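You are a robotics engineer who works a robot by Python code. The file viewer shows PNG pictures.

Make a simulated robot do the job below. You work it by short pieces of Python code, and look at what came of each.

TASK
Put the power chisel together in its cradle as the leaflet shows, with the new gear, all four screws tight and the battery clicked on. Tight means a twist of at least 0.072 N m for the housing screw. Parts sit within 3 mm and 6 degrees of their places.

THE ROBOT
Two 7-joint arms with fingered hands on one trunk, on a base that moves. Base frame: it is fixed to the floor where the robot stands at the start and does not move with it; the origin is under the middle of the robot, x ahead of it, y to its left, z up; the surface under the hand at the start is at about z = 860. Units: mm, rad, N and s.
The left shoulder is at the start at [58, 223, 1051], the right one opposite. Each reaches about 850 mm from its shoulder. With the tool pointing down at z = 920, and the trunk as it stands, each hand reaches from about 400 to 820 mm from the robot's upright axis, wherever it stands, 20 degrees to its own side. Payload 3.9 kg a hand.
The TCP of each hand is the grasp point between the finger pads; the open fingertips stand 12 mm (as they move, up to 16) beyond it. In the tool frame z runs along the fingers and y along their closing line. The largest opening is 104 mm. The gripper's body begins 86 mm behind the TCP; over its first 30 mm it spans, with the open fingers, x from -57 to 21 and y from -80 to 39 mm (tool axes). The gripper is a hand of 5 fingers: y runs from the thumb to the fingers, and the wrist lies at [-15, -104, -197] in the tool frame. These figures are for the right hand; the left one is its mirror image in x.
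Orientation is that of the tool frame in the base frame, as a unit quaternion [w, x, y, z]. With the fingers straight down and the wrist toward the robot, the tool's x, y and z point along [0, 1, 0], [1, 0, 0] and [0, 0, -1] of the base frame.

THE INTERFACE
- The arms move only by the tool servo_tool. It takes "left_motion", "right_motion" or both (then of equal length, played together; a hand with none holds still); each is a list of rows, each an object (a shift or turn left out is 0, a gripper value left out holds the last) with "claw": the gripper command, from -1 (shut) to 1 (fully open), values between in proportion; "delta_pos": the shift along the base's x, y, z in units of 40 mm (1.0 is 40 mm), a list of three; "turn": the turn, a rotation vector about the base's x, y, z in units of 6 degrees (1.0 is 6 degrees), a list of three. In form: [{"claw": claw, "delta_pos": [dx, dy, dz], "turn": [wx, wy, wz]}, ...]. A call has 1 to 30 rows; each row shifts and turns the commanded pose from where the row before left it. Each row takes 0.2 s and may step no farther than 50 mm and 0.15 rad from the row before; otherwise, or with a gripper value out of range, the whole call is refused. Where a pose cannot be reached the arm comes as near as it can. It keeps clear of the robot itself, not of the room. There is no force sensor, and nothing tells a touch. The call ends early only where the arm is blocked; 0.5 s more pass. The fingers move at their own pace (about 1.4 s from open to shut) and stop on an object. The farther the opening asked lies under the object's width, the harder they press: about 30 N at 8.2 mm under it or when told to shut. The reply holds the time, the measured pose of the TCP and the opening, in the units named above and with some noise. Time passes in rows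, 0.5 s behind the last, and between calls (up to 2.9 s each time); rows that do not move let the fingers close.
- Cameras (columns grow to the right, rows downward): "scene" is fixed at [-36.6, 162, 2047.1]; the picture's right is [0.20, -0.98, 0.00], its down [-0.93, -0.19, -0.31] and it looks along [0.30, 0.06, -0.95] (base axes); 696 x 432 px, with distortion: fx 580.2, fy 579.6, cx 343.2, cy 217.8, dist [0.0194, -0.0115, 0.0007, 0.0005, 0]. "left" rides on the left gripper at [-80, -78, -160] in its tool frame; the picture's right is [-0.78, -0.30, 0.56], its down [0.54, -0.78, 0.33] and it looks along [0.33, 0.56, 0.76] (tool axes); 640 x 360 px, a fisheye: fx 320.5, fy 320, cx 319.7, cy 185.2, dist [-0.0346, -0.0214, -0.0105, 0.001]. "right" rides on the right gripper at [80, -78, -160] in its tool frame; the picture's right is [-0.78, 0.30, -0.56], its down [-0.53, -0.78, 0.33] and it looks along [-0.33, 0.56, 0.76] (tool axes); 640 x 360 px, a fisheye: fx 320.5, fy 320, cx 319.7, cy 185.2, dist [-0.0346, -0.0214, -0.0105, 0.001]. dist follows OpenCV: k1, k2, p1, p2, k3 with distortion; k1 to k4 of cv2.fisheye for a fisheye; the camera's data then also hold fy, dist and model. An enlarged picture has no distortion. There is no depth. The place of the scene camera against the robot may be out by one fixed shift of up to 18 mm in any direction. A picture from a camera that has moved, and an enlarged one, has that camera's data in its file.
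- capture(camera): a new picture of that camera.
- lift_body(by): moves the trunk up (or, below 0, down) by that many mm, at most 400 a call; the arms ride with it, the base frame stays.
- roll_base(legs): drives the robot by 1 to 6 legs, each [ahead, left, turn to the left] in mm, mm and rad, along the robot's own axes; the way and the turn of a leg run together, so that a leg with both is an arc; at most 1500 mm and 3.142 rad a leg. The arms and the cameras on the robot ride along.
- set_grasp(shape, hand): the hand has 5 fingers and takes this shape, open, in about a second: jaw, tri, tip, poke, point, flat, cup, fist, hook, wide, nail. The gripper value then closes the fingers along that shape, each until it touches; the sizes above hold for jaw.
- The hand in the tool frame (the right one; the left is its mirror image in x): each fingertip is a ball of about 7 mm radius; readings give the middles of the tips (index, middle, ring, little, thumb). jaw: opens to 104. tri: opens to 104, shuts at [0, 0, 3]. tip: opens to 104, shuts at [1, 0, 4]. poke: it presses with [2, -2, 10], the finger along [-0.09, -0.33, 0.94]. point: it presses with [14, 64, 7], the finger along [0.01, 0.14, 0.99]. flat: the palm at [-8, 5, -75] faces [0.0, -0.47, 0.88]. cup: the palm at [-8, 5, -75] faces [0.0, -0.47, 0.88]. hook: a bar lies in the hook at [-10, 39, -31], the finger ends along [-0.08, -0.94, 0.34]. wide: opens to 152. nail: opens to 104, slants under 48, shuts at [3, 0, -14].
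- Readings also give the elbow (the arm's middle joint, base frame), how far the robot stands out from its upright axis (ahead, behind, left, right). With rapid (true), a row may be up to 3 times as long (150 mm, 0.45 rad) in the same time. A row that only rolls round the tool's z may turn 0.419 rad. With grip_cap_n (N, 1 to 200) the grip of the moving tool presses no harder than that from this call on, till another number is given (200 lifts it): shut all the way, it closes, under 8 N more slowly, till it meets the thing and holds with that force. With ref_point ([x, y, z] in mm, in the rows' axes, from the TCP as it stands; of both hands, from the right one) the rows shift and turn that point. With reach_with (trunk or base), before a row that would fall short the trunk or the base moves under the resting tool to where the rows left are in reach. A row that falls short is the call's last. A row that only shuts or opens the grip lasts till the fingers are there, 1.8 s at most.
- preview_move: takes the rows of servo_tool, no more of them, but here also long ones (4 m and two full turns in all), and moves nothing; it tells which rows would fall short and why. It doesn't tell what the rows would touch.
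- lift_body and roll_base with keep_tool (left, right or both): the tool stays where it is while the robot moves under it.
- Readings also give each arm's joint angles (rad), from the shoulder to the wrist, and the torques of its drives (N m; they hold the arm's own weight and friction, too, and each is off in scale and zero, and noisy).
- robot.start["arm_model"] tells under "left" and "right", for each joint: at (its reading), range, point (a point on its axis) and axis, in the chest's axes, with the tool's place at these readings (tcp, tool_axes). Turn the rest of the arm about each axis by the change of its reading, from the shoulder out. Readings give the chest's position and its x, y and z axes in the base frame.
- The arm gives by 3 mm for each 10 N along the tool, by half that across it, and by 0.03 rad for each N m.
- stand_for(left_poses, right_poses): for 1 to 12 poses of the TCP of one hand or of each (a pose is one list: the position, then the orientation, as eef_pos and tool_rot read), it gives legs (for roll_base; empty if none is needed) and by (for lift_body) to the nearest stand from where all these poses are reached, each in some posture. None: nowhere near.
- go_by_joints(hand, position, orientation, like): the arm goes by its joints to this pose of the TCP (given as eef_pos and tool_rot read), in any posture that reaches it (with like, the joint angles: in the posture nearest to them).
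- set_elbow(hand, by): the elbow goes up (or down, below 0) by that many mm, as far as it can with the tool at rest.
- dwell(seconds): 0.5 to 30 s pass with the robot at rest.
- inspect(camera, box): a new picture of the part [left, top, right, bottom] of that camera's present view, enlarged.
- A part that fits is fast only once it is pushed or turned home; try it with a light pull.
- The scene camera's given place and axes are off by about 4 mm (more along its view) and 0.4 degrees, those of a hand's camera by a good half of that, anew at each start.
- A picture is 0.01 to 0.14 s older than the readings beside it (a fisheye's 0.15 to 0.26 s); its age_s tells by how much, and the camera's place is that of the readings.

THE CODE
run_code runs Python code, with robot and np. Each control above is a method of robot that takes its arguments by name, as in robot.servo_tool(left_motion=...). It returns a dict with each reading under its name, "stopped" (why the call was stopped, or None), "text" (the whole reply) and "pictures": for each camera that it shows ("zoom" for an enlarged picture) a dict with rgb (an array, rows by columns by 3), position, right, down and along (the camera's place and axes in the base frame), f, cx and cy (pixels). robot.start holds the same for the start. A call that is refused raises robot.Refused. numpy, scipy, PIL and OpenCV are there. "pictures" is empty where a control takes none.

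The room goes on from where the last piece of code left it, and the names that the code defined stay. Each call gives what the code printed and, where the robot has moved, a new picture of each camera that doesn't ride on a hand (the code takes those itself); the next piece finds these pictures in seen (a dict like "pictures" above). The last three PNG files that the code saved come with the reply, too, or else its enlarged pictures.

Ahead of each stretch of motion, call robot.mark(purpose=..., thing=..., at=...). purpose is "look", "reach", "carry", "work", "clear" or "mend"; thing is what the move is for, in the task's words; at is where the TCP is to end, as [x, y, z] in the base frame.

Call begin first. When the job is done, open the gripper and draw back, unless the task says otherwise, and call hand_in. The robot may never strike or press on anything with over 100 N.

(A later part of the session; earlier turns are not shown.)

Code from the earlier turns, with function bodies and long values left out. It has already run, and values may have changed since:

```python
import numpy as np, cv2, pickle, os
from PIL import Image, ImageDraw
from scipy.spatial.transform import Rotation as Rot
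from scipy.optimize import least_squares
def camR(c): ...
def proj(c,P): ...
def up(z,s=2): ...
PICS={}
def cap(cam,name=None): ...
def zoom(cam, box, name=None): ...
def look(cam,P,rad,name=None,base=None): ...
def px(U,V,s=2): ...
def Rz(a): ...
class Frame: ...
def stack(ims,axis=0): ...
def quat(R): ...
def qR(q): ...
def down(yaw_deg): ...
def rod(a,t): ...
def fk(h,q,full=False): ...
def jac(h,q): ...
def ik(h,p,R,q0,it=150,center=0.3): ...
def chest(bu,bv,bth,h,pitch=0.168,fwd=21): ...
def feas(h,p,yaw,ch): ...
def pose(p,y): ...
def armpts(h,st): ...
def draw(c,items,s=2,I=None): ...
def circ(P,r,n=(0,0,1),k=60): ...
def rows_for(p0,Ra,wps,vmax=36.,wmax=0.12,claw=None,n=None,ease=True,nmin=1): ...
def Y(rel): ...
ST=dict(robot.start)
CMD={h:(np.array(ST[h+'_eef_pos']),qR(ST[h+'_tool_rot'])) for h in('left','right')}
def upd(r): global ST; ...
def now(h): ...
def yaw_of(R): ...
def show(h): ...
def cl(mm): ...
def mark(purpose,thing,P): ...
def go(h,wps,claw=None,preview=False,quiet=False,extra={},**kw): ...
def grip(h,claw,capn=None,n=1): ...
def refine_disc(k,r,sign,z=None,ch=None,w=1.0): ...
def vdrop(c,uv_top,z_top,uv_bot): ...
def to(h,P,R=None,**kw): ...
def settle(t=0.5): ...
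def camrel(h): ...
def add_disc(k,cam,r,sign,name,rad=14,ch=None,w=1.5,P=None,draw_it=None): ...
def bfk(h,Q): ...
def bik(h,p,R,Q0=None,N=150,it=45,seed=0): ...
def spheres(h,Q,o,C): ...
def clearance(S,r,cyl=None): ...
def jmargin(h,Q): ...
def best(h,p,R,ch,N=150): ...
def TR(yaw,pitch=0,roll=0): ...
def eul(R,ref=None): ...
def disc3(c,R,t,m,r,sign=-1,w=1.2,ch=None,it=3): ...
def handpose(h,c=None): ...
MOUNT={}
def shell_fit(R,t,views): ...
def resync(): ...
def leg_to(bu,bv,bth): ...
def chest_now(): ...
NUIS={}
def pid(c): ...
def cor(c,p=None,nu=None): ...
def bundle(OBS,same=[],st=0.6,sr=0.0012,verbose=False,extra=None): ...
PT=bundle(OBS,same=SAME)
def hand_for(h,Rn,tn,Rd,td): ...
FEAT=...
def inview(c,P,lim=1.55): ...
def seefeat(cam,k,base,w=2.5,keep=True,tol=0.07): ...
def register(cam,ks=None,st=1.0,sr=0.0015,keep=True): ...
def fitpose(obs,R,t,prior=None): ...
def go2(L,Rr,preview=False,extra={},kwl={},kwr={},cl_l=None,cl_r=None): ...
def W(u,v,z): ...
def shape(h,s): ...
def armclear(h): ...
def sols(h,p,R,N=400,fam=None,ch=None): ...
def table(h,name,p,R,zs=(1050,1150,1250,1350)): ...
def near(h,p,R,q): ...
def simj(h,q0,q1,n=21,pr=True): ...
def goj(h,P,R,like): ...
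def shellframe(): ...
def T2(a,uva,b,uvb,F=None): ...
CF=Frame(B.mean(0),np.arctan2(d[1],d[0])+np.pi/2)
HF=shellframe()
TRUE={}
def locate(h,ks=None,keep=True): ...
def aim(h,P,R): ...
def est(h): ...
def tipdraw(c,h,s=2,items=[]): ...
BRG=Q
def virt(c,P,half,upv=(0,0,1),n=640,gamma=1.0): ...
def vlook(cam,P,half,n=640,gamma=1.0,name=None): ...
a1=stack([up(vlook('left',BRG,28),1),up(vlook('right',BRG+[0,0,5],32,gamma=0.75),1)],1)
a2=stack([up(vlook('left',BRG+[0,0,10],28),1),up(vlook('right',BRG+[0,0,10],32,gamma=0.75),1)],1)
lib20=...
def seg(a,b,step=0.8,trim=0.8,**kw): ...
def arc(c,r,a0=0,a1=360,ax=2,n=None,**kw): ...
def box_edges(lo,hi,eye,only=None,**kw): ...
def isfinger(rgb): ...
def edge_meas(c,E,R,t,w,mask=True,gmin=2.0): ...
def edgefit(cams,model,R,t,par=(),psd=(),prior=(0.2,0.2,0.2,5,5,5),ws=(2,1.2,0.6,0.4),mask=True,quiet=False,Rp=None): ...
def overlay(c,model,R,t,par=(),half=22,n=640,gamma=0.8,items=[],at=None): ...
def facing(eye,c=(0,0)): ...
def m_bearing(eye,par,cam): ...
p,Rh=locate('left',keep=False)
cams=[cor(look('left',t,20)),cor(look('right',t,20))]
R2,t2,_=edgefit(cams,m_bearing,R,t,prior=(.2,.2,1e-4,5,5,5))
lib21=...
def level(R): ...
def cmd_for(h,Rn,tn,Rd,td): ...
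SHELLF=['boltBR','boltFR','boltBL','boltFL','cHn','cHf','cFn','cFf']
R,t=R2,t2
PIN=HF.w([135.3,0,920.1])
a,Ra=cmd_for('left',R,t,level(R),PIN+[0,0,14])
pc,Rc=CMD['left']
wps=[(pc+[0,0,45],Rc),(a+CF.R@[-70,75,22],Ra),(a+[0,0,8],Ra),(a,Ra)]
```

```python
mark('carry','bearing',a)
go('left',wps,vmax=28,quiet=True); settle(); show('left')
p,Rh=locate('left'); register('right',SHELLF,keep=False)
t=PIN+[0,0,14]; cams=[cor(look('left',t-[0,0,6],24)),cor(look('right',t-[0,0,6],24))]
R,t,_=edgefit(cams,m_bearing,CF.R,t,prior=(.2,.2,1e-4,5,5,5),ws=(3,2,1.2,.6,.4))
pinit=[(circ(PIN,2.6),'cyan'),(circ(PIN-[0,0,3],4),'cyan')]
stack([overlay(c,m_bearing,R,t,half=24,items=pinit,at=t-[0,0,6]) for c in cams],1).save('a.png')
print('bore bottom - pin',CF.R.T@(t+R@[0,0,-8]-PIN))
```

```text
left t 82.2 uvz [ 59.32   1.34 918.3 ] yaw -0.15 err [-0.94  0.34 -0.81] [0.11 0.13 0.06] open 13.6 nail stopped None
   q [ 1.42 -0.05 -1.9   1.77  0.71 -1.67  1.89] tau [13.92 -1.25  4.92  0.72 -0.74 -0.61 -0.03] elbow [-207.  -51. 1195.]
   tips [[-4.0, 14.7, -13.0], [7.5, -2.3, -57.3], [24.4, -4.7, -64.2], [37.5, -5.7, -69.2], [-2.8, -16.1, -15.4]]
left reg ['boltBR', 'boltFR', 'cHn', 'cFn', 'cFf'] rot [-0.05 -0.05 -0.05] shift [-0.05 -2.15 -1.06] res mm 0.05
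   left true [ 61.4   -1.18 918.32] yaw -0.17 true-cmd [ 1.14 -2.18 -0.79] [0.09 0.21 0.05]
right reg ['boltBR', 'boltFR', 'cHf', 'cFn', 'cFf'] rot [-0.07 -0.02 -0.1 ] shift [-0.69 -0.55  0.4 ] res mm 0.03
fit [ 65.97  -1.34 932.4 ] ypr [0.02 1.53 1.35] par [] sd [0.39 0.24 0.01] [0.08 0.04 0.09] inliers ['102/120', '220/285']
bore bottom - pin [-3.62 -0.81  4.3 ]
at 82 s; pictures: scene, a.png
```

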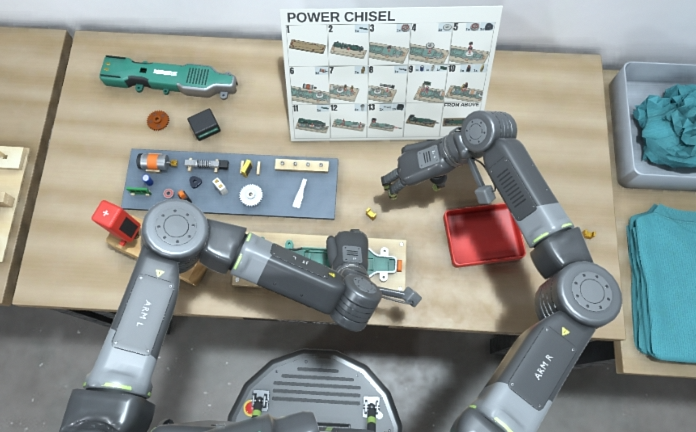

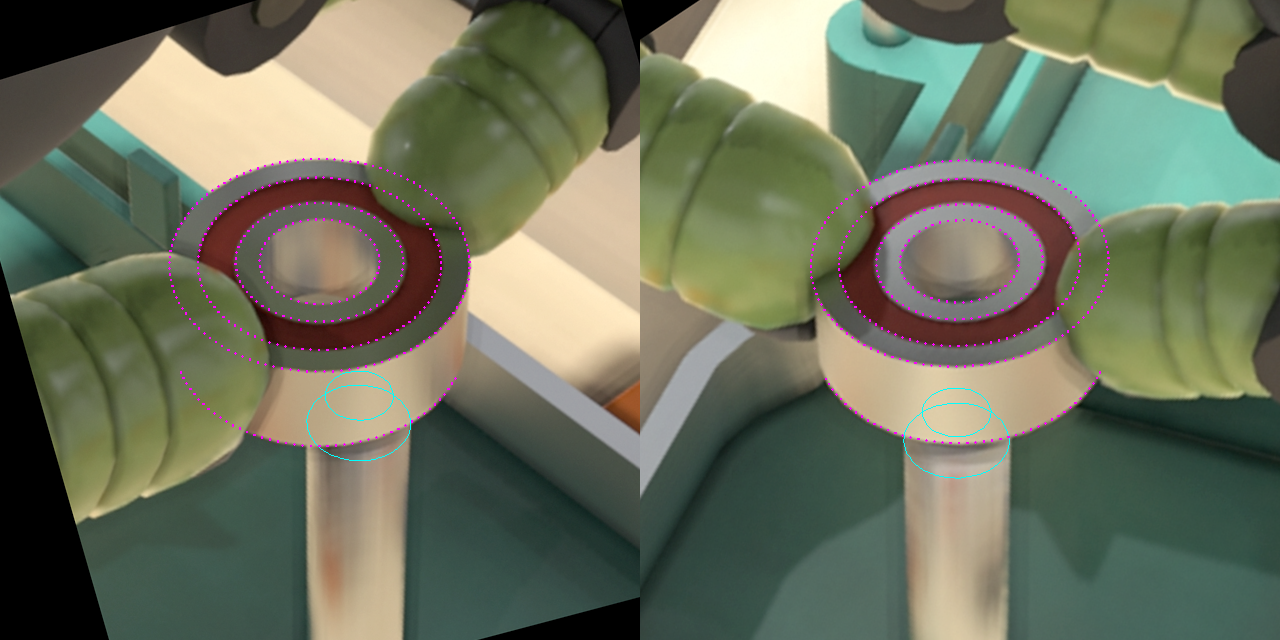

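```python
a,Ra=cmd_for('left',R,t,level(R),PIN+[0,0,10.5])
go('left',[(a,Ra)],vmax=3,quiet=True); settle()
p,Rh=locate('left'); register('right',SHELLF,keep=False)
t=PIN+[0,0,10.5]; cams=[cor(look('left',t-[0,0,6],24)),cor(look('right',t-[0,0,6],24))]
R,t,_=edgefit(cams,m_bearing,CF.R,t,prior=(.2,.2,1e-4,5,5,5),ws=(2,1.2,.6,.4))
e=CF.R.T@(t+R@[0,0,-8]-PIN); print('bore bottom - pin',e)
if np.hypot(e[0],e[1])<1.0:
    a,Ra=cmd_for('left',R,t,level(R),PIN+[0,0,-9])
    go('left',[(a+[0,0,17.5],Ra),(a,Ra)],vmax=4,quiet=True); settle(); show('left')
    p,Rh=locate('left'); register('right',SHELLF,keep=False)
    t=PIN+[0,0,-9]; cams=[cor(look('left',t,28)),cor(look('right',t,28))]
    R,t,_=edgefit(cams,m_bearing,CF.R,t,prior=(.2,.2,1e-4,5,5,5),ws=(2,1.2,.6,.4))
stack([overlay(c,m_bearing,R,t,half=28,items=pinit) for c in cams],1).save('a.png')
```

```text
left reg ['boltBR', 'boltFR', 'cFn', 'cFf'] rot [-0.07 -0.01 -0.03] shift [ 1.27 -1.38 -1.62] res mm 0.03
   left true [ 66.51  -0.11 917.35] yaw -0.16 true-cmd [ 2.47 -1.77  0.16] [ 0.14  0.15 -0.04]
right reg ['boltBR', 'boltFR', 'cHf', 'cFn', 'cFf'] rot [-0.07 -0.04 -0.1 ] shift [-0.85 -0.61  0.48] res mm 0.02
fit [ 70.1   -0.18 931.58] ypr [-0.    0.21 -0.74] par [] sd [0.45 0.25 0.01] [0.08 0.04 0.09] inliers ['107/131', '221/272']
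bore bottom - pin [0.7  0.05 3.48]
left t 86.5 uvz [ 63.72   0.3  896.  ] yaw -0.03 err [ 0.36 -1.39 -0.7 ] [-0.24 -0.18  0.06] open 13.8 nail stopped None
   q [ 1.33 -0.03 -1.89  1.74  0.63 -1.64  1.87] tau [13.85 -1.2   5.04  1.32 -0.7  -0.57 -0.02] elbow [-219.  -56. 1171.]
   tips [[-2.7, 13.5, -13.3], [7.5, -2.3, -57.3], [24.4, -4.7, -64.2], [37.5, -5.7, -69.2], [-1.9, -16.9, -15.1]]
left no features
   left true [ 64.98   3.64 896.93] yaw -0.11 true-cmd [1.62 1.95 0.23] [-0.12 -0.09 -0.01]
right reg ['boltBR', 'boltFR', 'cHf', 'cFn', 'cFf'] rot [-0.07 -0.02 -0.1 ] shift [-0.7  -0.72  0.16] res mm 0.14
fit [ 69.26  -0.21 910.92] ypr [ 0.   -1.08 -0.4 ] par [] sd [0.55 0.33 0.01] [0.15 0.06 0.18] inliers ['34/110', '153/243']
at 87 s; pictures: scene, a.png
```

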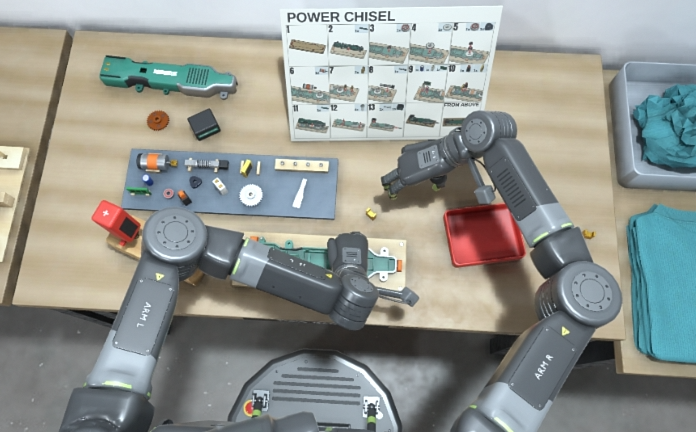

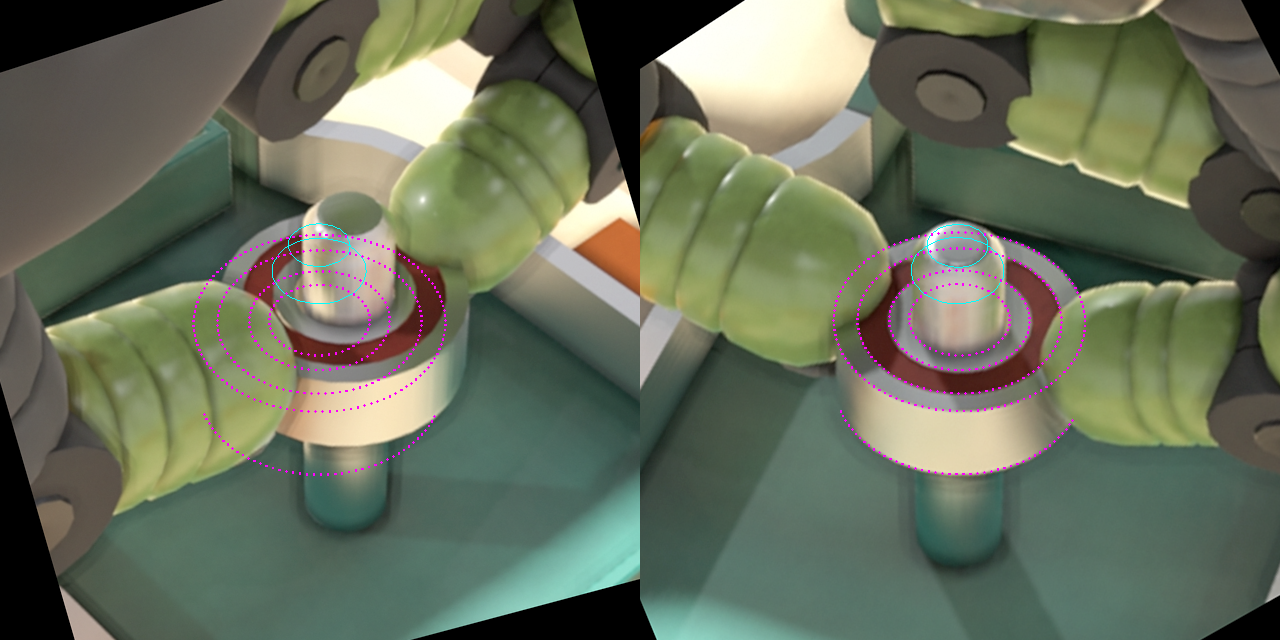

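```python
lib22=r'''
def register(cam,ks=None,st=0.8,sr=0.002,keep=True,quiet=False):
    base=cap(cam); NUIS.pop(pid(base),None); x0=np.zeros(6)
    if cam in TRUE:
        pe,Re=est(cam); pg,Rg=handpose(cam,base); x0[:3]=0.5*Rot.from_matrix(Re@Rg.T).as_rotvec(); x0[3:]=0.8*(pe+Re@MOUNT[cam][1]-base['position'])
    sd=np.r_[[sr]*3,[st]*3]; NUIS[pid(base)]=x0; o={}
    for w in(2.0,3.5,1.2):
        if w==3.5 and len(o)>=2: continue
        for k in (ks or FEAT):
            if k in o or k not in FEAT: continue
            s=seefeat(cam,k,base,w=w,keep=keep)
            if s: o[k]=s
        if not o: continue
        def f(x): return np.concatenate([(x-x0)/sd]+[(proj(cor(z,nu=x),PT[k])-uv)*np.linalg.norm(PT[k]-z['position'])/z['f']/0.08 for k,(z,uv,Q) in o.items()])
        s_=least_squares(f,x0,x_scale=sd); NUIS[pid(base)]=s_.x
    if not o: print(cam,'no features'); return base
    if not quiet: print(cam,'reg',list(o),'res mm %.2f'%(np.abs(s_.fun[6:]).max()*0.08))
    return base
def path_clear(h,pp,rr,ze=None,pr=True):
    """follow the path by least joint change from the present posture; gives clearance to the drivers and joint margin"""
    o,C=chest_now(); q=np.array(ST[h+'_joint angles']); out=[]
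    for p,R in zip(pp,rr):
        Q=bik(h,C.T@(p-o),C.T@R,Q0=[q],it=25)
        if not len(Q): out.append((np.nan,np.nan,np.nan)); continue
        q=Q[0]; S,r=spheres(h,q,o,C); out.append((clearance(S,r)[0],jmargin(h,q),S[0,5,2]))
    out=np.array(out)
    if pr: print('clr',out[:,0].round(0),'\nmargin',out[:,1].round(2),'\nelbow z',out[:,2].round(0),'\nq end',q)
    return out
'''
open('lib.py','a').write(lib22); exec(lib22)
TRUE['left']=(CF.R@np.array([2.3,-1.7,0.0]),np.eye(3)); TRUE.pop('right',None); locate('right',SHELLF,keep=False)
mark('clear','bearing',PIN+[0,0,40])
grip('left',cl(36),200)
pc,Rc=CMD['left']
go('left',[(pc+[0,0,35],Rc),(W(10,45,965),Y(-8))],quiet=True)
shape('left','tri')
register('right',SHELLF,keep=False)
t=HF.w([135.3,0,891]); cams=[cor(look('right',t,28)),cor(look('scene',t,28))]
stack([overlay(c,m_bearing,CF.R,t,half=28,items=pinit) for c in cams],1).save('a.png')
R,t,_=edgefit(cams[:1],m_bearing,CF.R,t,prior=(.1,.1,1e-4,.3,.3,3))
```

```text
right reg ['boltBR', 'boltFR', 'cHf', 'cFn', 'cFf'] res mm 0.15
   right true [181.72 135.1  973.94] yaw 100.06 true-cmd [ 3.46  0.38 -1.06] [-0.09 -0.03 -0.01]
left t 88.0 uvz [ 63.72   0.3  896.1 ] yaw -0.03 err [ 0.36 -1.39 -0.6 ] [-0.24 -0.18  0.06] open 36.0 nail stopped None
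   q [ 1.33 -0.03 -1.88  1.74  0.63 -1.64  1.87] tau [13.7  -1.31  5.18  1.19 -0.73 -0.54 -0.02] elbow [-219.  -56. 1171.]
   tips [[-2.2, 24.4, -14.4], [8.4, -3.6, -47.6], [25.8, -5.8, -57.8], [36.8, -6.3, -63.9], [-1.6, -26.2, -15.4]]
right reg ['boltBR', 'boltFR', 'cHn', 'cHf', 'cFn', 'cFf'] res mm 0.18
fit [ 69.41   0.17 889.04] ypr [-0.    0.49 -0.09] par [] sd [0.44 0.39 0.01] [0.25 0.1  0.31] inliers ['274/314']
at 91 s; pictures: scene, a.png
```

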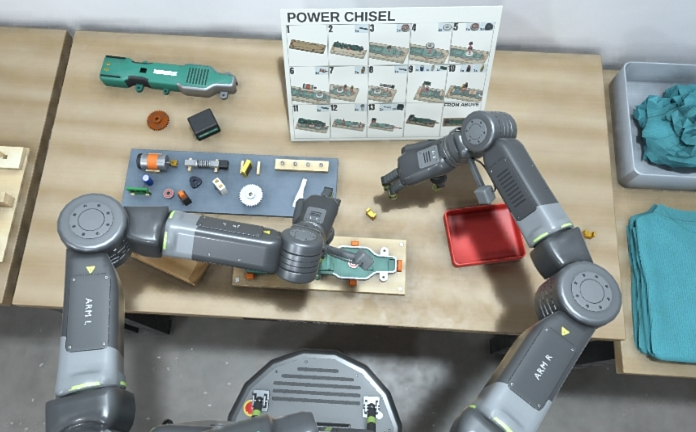

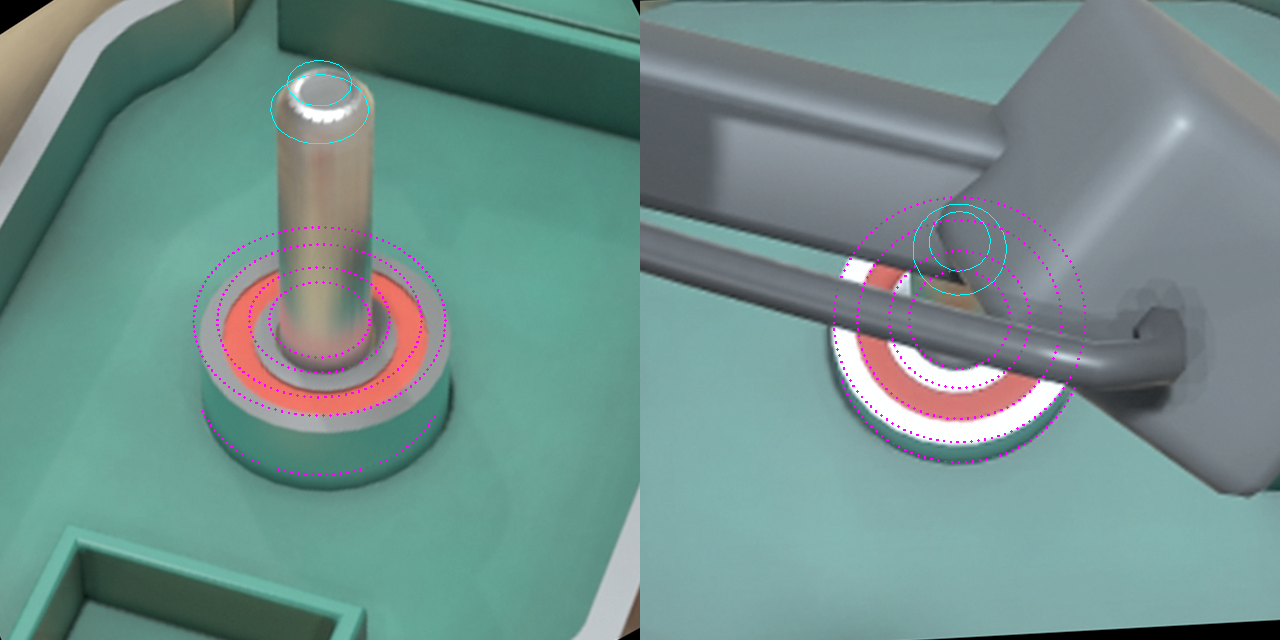

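```python
lib23=r'''
HOLES={'cHn':(0,-32.07,892.02),'cHf':(0,32.07,892.02),'cFn':(197.38,-27.58,892.02),'cFf':(197.38,27.58,892.02)}
def setshell(F):
    global HF
    HF=F
    for k,m in HOLES.items(): PT[k]=HF.w(m)
def survey(cams=('left','right','scene'),st=0.8,sr=0.002,quiet=False):
    """registers the hand cameras and finds the shell's pose together"""
    O=[]; X0={}; bases={}
    for cam in cams:
        base=cap(cam); bases[cam]=base; x0=np.zeros(6)
        if cam!='scene':
            old=NUIS.pop(pid(base),None)
            if cam in TRUE:
                pe,Re=est(cam); pg,Rg=handpose(cam,base); x0[:3]=0.5*Rot.from_matrix(Re@Rg.T).as_rotvec(); x0[3:]=0.8*(pe+Re@MOUNT[cam][1]-base['position'])
            NUIS[pid(base)]=x0; X0[cam]=x0
        o={}
        for w in((2.0,3.5) if cam!='scene' else (1.5,)):
            if w==3.5 and len(o)>=3: continue
            for k in FEAT:
                if k in o or (cam=='scene' and k not in HOLES): continue
                s=seefeat(cam,k,base,w=w,keep=False)
                if s: o[k]=s
        O+=[(cam,k,z,uv) for k,(z,uv,Q) in o.items()]
    hs=list(X0); sd=np.r_[[sr]*3,[st]*3]; C=HF.w([100,0,0])
    def fr(x): 
        a=HF.ang+x[2]; o=C+CF.R@[x[0],x[1],0]-Rz(a-np.pi/2)@[100,0,0]; return Frame(o,a)
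    def res(x):
        F=fr(x); r=[]
        for cam,k,z,uv in O:
            P=F.w(HOLES[k]) if k in HOLES else PT[k]; c=cor(z,nu=x[3+6*hs.index(cam):9+6*hs.index(cam)]) if cam in hs else cor(z)
            r.append((proj(c,P)-uv)*np.linalg.norm(P-z['position'])/z['f'])
        return np.array(r).reshape(-1,2)
    def f(x):
        r=res(x).ravel()/0.07
        return np.concatenate([x[:3]/[0.3,0.3,0.002]]+[(x[3+6*i:9+6*i]-X0[h])/sd for i,h in enumerate(hs)]+[r/(1+r*r/6)**0.25])
    s=least_squares(f,np.concatenate([np.zeros(3)]+[X0[h] for h in hs]),x_scale=np.concatenate([[.3,.3,.002]]+[sd]*len(hs)))
    r=np.linalg.norm(res(s.x),axis=1); setshell(fr(s.x))
    for i,h in enumerate(hs):
        NUIS[pid(bases[h])]=s.x[3+6*i:9+6*i]; p,R=handpose(h,cor(bases[h],p=np.zeros(6))); pc,Rc=CMD[h]; TRUE[h]=(p-pc,R@Rc.T)
        if not quiet: print(' ',h,'true',CF.l(p),'yaw %.2f'%yaw_of(R),'true-cmd',CF.R.T@(p-pc),' '.join('%s %.2f'%(o[1],e) for o,e in zip(O,r) if o[0]==h))
    if not quiet: print('  shell',CF.l(HF.o)[:2],'%.3f deg'%np.degrees(HF.ang-CF.ang),' '.join('%s %.2f'%(o[1],e) for o,e in zip(O,r) if o[0]=='scene'))
def m_gear(eye,par,cam):
    rh,hh,ro,th=par; a=facing(eye)
    return [arc((0,0,0),4.37,w=0.8),arc((0,0,0),rh,n=70),arc((0,0,-hh),rh,a-75,a+75,n=30)]
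'''
open('lib.py','a').write(lib23); exec(lib23)
survey()
g=PT['gear']; cams=[cor(look('left',g-[0,0,5],34)),cor(look('right',g-[0,0,5],34))]
par=(9,4,25,6)
R,t,par=edgefit(cams,m_gear,CF.R,g,par=par,psd=(1,2,1e-3,1e-3),prior=(1e-4,1e-4,1e-4,1,1,1),ws=(1.5,1,.5))
it=[(circ(t-[0,0,par[1]],25.3),'cyan'),(circ(t-[0,0,par[1]+6],25.3),'yellow')]
stack([overlay(c,m_gear,R,t,par,half=34,items=it,at=t-[0,0,5]) for c in cams],1).save('a.png')
```

```text
left true [ 13.42  43.11 966.36] yaw -8.05 true-cmd [ 3.42 -1.89  1.36] boltBR 0.03 boltFR 0.03 cFn 0.04 cFf 0.02
  right true [181.67 135.19 974.22] yaw 100.06 true-cmd [ 3.41  0.48 -0.78] boltBR 0.01 boltFR 0.01 cHn 0.01 cHf 0.02 cFn 0.02 cFf 0.00
  shell [-66.18  -0.32] 0.030 deg cFn 0.01 cFf 0.05
fit [-156.78  137.72  888.36] ypr [-0.  0.  0.] par [ 9.62  4.89 25.    6.  ] sd [0.01 0.01 0.01] [0.66 0.66 0.52 0.7  0.89 0.   0.  ] inliers ['10/21', '2/5']
at 91 s; pictures: a.png
```

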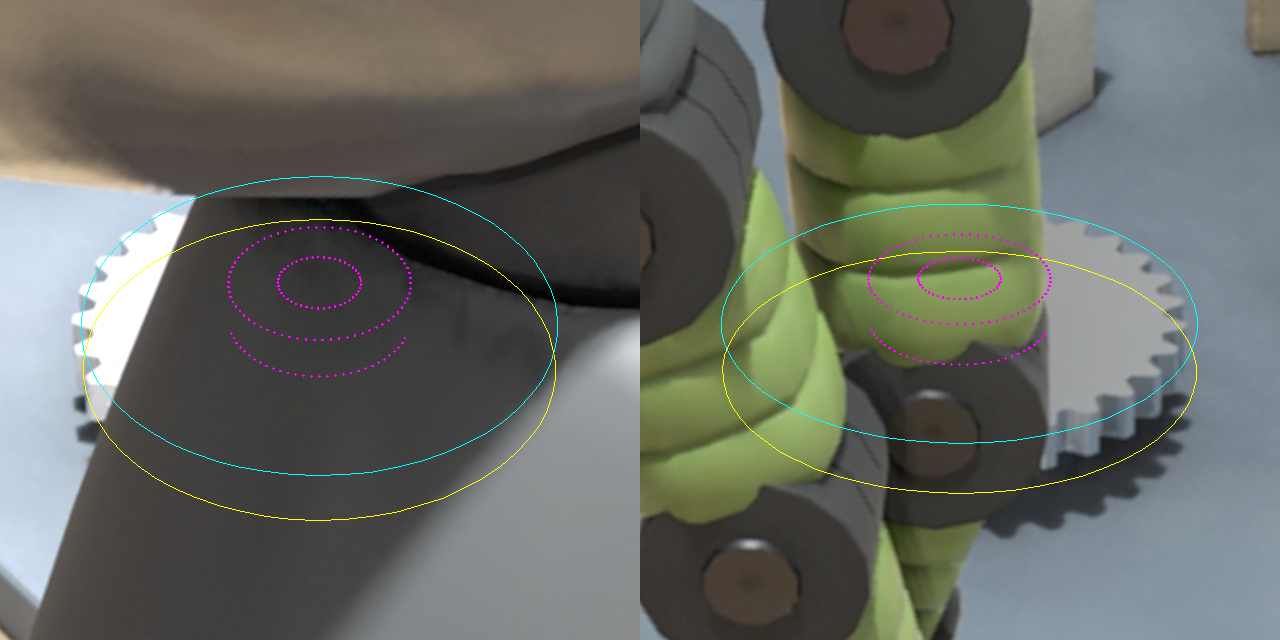

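```python
cams=[cor(PICS[n]) for n in('R10g','R7_gear','S_gear')]
R,t,par=edgefit(cams,m_gear,CF.R,g,par=(9,4,25,6),psd=(1,2,1e-3,1e-3),prior=(1e-4,1e-4,1e-4,1,1,1),ws=(1.5,1,.5),mask=False)
it=[(circ(t-[0,0,4],25.),'cyan'),(circ(t-[0,0,10],25.),'yellow')]
stack([overlay(c,m_gear,R,t,par,half=30,items=it,at=t-[0,0,5]) for c in cams[:2]],1).save('a.png')
GEARPAR=par
```

```text
fit [-156.86  137.04  888.49] ypr [ 0. -0. -0.] par [ 9.01  4.31 25.    6.  ] sd [0.01 0.01 0.01] [0.04 0.04 0.08 0.03 0.13 0.   0.  ] inliers ['28/137', '80/145', '139/145']
at 91 s; pictures: a.png
```

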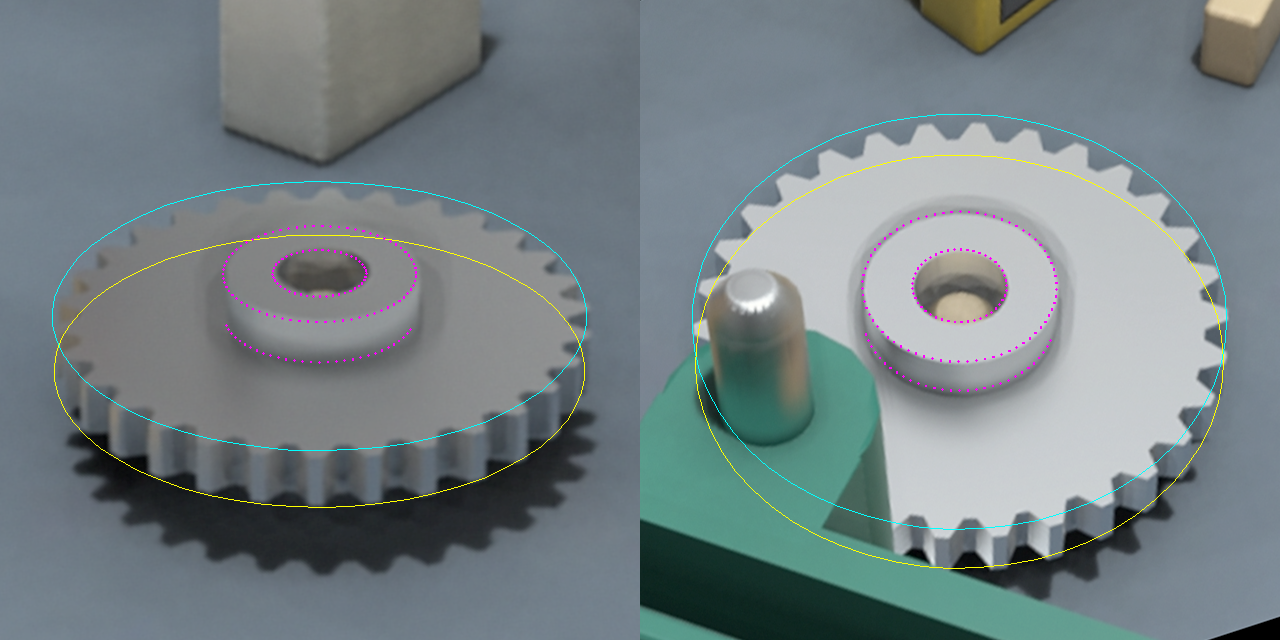

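```python
g=PT['gear']; Rg=Y(-30)
a,Ra=aim('left',np.r_[g[:2],915],Rg)
wps=[(a+[0,0,25]+CF.R@[25,-12,0],Ra),(a,Ra)]
pp,rr=go('left',wps,preview=True); show('left')
_=path_clear('left',list(pp)+[a-[0,0,31]],list(rr)+[Ra])
```

```text
7 rows: every row is in reach
left fingertips at the last pose, as now bent (base frame): [[389.0, 423.0, 910.0], [395.0, 439.0, 909.0], [340.0, 479.0, 968.0], [343.0, 490.0, 974.0], [283.0, 475.0, 911.0]]
left t 90.4 uvz [ 12.16  44.54 967.3 ] yaw -7.97 err [ 2.16 -0.46  2.3 ] [0.41 0.02 0.03] open 95.4 tri stopped None
   q [ 1.46  0.28 -1.74  1.92  0.74 -1.42  1.62] tau [14.69  0.11  5.6   0.98 -0.77 -0.19 -0.03] elbow [-317.  -55. 1210.]
   tips [[-8.7, 56.0, 3.1], [9.3, 55.0, 5.5], [24.8, -7.2, -55.1], [36.6, -9.2, -61.4], [-1.7, -57.9, 1.7]]
clr [78. 79. 86. 87. 77. 59. 41. 32. 12.] 
margin [0.6  0.59 0.59 0.62 0.68 0.72 0.7  0.7  0.69] 
elbow z [1212. 1215. 1220. 1224. 1227. 1230. 1224. 1221. 1204.] 
q end [ 1.41  0.71 -1.88  1.63  0.95 -0.62  0.75]
at 91 s; pictures: scene
```

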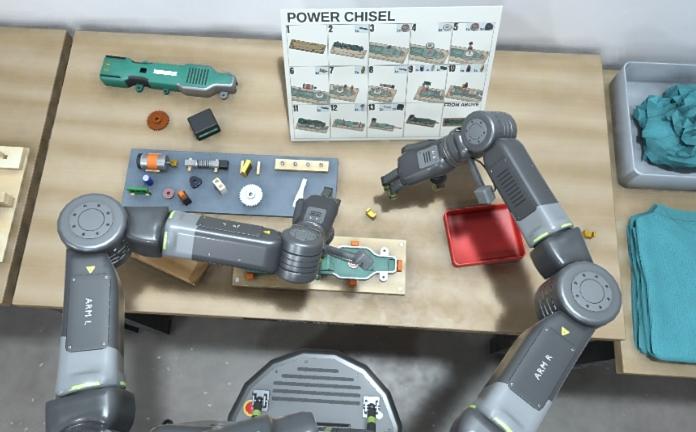

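```python
import inspect as _i
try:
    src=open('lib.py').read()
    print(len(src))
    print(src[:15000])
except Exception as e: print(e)
```

```text
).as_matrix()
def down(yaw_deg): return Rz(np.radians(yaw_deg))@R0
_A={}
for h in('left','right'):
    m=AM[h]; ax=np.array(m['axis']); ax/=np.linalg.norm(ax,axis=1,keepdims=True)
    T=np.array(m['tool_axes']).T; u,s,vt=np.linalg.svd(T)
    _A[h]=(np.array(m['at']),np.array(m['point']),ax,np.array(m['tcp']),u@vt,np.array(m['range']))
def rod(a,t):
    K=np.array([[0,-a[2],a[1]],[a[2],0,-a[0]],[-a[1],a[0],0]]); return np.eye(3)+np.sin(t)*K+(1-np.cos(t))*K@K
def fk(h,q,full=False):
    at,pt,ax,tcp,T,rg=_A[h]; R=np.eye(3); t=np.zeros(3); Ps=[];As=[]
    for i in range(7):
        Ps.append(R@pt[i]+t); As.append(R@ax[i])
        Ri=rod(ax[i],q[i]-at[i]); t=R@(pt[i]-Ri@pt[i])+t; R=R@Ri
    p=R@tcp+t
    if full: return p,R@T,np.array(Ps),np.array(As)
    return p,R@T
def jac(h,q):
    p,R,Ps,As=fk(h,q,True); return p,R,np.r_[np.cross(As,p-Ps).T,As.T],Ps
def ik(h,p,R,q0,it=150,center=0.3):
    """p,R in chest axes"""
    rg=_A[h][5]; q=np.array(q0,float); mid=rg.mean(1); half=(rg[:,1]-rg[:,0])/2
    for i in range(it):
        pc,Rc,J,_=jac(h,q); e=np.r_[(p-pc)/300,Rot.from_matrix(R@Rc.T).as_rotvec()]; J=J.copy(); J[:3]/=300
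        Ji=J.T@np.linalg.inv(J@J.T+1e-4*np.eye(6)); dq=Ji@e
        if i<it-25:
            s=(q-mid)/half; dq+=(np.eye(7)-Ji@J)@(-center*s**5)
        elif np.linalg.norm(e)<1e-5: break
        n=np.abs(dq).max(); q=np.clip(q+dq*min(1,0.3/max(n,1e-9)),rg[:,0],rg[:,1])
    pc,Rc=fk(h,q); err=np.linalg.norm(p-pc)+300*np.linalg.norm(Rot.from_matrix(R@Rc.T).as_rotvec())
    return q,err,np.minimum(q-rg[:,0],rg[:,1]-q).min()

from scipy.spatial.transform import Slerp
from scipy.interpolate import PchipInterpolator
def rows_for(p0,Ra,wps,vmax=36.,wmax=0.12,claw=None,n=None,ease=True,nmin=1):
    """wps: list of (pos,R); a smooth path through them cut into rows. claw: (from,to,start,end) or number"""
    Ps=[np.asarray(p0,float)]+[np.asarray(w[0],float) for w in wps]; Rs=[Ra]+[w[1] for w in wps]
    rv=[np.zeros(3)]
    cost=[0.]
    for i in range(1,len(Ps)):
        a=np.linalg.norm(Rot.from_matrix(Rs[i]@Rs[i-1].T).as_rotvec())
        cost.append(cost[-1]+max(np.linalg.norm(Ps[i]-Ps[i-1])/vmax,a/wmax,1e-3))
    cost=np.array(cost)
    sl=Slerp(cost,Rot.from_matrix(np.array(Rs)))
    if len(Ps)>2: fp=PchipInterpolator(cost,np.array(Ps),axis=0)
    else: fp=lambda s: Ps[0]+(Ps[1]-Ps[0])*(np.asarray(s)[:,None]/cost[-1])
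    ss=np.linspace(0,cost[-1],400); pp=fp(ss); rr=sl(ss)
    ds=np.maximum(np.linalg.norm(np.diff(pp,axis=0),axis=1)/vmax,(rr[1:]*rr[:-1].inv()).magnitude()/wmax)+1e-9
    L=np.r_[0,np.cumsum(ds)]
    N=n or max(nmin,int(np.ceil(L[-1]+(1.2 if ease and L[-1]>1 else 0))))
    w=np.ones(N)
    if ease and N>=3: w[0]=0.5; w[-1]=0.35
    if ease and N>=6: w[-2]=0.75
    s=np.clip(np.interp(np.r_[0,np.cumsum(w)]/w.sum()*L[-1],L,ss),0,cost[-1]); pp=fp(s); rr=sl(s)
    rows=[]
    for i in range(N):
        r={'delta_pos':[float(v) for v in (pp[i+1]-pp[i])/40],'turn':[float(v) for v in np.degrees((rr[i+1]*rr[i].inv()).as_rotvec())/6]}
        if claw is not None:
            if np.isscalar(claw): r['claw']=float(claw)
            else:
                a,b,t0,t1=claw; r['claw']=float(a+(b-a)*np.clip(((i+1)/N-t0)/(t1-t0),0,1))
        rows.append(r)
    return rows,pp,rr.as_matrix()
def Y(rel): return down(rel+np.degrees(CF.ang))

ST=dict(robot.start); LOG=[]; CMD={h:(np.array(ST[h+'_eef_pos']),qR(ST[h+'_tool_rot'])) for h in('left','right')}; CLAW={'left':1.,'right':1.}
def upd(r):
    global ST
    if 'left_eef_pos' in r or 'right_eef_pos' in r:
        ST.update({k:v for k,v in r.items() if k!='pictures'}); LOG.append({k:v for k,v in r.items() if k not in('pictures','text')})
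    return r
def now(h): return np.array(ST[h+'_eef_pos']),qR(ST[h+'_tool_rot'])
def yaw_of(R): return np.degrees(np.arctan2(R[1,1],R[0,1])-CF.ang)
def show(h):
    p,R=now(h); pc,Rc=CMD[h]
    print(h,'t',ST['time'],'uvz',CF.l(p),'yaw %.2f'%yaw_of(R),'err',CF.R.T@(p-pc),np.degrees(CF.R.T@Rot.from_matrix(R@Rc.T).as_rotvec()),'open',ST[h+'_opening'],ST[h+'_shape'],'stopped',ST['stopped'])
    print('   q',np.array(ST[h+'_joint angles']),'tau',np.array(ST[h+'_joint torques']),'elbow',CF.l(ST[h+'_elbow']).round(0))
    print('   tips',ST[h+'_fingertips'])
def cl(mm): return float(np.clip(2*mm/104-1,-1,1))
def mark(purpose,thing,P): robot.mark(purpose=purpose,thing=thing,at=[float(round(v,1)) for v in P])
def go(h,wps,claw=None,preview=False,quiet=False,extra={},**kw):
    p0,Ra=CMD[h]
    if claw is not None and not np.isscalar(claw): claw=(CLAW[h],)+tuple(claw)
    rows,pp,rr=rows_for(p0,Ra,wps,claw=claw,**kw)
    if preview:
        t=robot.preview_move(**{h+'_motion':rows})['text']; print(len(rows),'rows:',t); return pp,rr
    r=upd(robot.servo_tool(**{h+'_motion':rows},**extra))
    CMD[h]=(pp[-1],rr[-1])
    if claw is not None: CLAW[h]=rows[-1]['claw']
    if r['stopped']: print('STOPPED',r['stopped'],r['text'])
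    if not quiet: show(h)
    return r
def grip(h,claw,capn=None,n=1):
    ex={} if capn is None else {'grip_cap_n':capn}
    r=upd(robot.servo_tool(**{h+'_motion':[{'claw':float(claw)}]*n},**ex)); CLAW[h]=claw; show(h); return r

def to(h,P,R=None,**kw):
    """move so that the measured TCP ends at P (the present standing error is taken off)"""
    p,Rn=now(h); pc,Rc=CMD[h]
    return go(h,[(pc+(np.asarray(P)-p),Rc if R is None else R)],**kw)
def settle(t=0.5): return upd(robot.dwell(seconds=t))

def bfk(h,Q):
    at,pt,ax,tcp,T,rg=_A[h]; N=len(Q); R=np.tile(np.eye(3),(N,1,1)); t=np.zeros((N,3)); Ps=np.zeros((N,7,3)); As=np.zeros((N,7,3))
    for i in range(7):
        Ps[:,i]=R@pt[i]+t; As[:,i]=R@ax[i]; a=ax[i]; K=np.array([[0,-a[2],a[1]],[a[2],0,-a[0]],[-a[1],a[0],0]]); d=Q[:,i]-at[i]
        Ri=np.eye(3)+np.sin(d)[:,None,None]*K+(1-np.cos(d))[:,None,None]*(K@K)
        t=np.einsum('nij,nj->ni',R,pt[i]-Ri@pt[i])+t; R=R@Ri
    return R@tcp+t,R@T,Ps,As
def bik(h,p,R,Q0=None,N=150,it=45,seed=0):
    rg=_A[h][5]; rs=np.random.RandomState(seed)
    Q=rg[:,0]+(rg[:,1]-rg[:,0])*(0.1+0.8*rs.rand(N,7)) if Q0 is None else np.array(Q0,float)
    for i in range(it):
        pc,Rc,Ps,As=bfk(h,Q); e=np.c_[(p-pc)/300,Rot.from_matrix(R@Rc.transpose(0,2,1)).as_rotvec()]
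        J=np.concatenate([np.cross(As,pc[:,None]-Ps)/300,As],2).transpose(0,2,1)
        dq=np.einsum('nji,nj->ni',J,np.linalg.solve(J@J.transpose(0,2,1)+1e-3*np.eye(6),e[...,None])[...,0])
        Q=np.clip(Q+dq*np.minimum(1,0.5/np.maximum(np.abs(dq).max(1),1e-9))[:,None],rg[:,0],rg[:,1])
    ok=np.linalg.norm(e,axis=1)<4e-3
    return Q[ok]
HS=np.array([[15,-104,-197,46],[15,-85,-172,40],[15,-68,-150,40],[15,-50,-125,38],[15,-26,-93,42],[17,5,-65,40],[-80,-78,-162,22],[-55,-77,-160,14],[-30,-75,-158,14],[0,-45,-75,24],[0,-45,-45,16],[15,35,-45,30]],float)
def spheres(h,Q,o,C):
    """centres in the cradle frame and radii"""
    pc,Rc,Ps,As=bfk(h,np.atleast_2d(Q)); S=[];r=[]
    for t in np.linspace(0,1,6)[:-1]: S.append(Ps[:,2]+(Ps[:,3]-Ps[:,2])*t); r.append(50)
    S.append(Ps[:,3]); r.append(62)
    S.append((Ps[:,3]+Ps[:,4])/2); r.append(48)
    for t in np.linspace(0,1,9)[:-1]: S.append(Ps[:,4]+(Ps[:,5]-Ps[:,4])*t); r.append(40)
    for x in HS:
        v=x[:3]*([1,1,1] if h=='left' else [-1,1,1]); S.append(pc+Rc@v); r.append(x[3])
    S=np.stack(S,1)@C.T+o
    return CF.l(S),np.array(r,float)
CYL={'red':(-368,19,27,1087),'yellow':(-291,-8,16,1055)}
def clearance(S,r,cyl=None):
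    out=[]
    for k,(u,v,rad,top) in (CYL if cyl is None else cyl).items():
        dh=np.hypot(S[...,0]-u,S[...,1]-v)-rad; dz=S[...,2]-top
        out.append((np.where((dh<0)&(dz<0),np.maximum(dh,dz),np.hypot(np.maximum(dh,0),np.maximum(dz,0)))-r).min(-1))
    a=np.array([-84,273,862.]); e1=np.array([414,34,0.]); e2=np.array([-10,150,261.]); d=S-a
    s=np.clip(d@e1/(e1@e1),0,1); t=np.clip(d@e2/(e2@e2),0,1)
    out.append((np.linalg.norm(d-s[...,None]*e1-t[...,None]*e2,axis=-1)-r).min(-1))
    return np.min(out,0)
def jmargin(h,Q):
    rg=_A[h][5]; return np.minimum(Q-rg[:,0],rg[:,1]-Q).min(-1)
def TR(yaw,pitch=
at 91 s; pictures: none, as the robot has not moved
```

```python
i=src.find('def TR(yaw')
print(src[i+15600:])
c=cap('scene'); up(c,2).save('a.png')
z=zoom('scene',[330,0,620,150]); up(z,2).save('b.png')
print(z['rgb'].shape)
```

```text
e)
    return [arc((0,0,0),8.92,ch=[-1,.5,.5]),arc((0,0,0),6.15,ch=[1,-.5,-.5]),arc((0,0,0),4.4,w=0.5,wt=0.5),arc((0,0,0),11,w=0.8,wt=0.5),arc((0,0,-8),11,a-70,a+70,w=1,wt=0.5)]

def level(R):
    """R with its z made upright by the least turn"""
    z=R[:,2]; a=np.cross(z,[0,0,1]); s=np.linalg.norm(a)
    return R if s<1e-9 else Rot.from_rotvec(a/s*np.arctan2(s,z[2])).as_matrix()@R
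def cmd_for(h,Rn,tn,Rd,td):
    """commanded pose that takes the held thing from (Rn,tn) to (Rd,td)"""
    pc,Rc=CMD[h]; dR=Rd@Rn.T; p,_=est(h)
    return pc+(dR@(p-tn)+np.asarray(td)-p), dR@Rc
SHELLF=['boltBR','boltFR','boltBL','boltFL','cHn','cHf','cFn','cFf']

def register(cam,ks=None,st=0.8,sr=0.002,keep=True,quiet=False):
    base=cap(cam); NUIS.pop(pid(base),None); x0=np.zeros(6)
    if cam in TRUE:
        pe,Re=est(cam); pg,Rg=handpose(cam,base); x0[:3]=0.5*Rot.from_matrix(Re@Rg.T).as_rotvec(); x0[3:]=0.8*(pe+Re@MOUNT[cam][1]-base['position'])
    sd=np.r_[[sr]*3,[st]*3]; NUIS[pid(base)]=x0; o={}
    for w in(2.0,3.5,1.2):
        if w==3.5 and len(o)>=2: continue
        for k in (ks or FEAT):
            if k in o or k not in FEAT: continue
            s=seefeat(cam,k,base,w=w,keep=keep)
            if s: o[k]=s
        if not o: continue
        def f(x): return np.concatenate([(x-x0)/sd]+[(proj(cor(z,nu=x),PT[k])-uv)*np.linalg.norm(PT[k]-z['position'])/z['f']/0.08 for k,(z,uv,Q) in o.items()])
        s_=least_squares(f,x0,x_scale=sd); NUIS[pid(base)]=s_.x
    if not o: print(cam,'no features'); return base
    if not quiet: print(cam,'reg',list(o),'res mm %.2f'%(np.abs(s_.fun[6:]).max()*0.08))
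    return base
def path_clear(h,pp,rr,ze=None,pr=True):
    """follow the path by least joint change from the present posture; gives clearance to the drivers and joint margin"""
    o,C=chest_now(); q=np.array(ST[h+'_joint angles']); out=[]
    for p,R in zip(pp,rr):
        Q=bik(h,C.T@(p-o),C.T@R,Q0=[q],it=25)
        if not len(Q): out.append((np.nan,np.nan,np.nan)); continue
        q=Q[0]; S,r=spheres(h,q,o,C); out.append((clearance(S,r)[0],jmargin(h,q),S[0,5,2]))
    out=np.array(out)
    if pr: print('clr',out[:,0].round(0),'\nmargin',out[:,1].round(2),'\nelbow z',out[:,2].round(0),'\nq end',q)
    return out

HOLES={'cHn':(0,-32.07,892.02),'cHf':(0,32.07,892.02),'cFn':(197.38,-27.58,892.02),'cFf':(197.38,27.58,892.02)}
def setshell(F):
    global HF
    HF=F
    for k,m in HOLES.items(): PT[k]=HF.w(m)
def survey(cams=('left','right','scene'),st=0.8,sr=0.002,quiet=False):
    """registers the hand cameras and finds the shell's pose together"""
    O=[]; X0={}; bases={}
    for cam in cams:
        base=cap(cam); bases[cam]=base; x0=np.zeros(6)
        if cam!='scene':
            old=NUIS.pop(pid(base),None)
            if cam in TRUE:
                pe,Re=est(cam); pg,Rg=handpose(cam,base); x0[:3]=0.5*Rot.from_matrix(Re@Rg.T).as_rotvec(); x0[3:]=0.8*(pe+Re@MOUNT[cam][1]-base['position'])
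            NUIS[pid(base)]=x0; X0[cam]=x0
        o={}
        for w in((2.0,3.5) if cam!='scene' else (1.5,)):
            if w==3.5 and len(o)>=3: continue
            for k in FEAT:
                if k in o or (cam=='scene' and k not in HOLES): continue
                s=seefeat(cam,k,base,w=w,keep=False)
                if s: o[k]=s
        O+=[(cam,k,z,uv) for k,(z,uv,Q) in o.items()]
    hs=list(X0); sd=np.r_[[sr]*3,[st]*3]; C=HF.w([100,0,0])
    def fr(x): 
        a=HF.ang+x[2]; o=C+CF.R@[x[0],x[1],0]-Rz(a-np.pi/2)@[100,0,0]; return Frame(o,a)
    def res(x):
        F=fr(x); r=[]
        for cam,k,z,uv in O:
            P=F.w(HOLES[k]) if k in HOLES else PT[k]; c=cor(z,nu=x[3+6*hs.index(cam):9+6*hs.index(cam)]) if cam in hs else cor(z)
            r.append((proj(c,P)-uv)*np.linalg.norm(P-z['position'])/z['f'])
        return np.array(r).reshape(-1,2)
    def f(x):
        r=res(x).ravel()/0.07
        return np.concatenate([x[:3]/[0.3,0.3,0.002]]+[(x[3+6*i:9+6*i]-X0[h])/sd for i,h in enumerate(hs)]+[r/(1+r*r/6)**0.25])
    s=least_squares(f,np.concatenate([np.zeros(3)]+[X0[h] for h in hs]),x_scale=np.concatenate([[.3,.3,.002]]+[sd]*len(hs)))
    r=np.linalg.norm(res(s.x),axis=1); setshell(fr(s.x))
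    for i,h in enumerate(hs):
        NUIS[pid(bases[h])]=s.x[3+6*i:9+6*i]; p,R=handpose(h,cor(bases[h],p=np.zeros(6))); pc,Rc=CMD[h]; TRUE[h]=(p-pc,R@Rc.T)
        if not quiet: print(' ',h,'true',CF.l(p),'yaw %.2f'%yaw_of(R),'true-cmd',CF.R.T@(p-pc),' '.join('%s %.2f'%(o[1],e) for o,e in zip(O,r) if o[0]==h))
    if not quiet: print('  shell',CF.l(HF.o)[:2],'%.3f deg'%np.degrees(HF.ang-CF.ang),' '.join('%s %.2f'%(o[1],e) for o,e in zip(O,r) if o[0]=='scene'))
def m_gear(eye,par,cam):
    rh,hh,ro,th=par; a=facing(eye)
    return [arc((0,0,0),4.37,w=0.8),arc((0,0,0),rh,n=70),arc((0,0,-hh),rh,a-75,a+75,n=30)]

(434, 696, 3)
at 91 s; pictures: a.png, b.png
```

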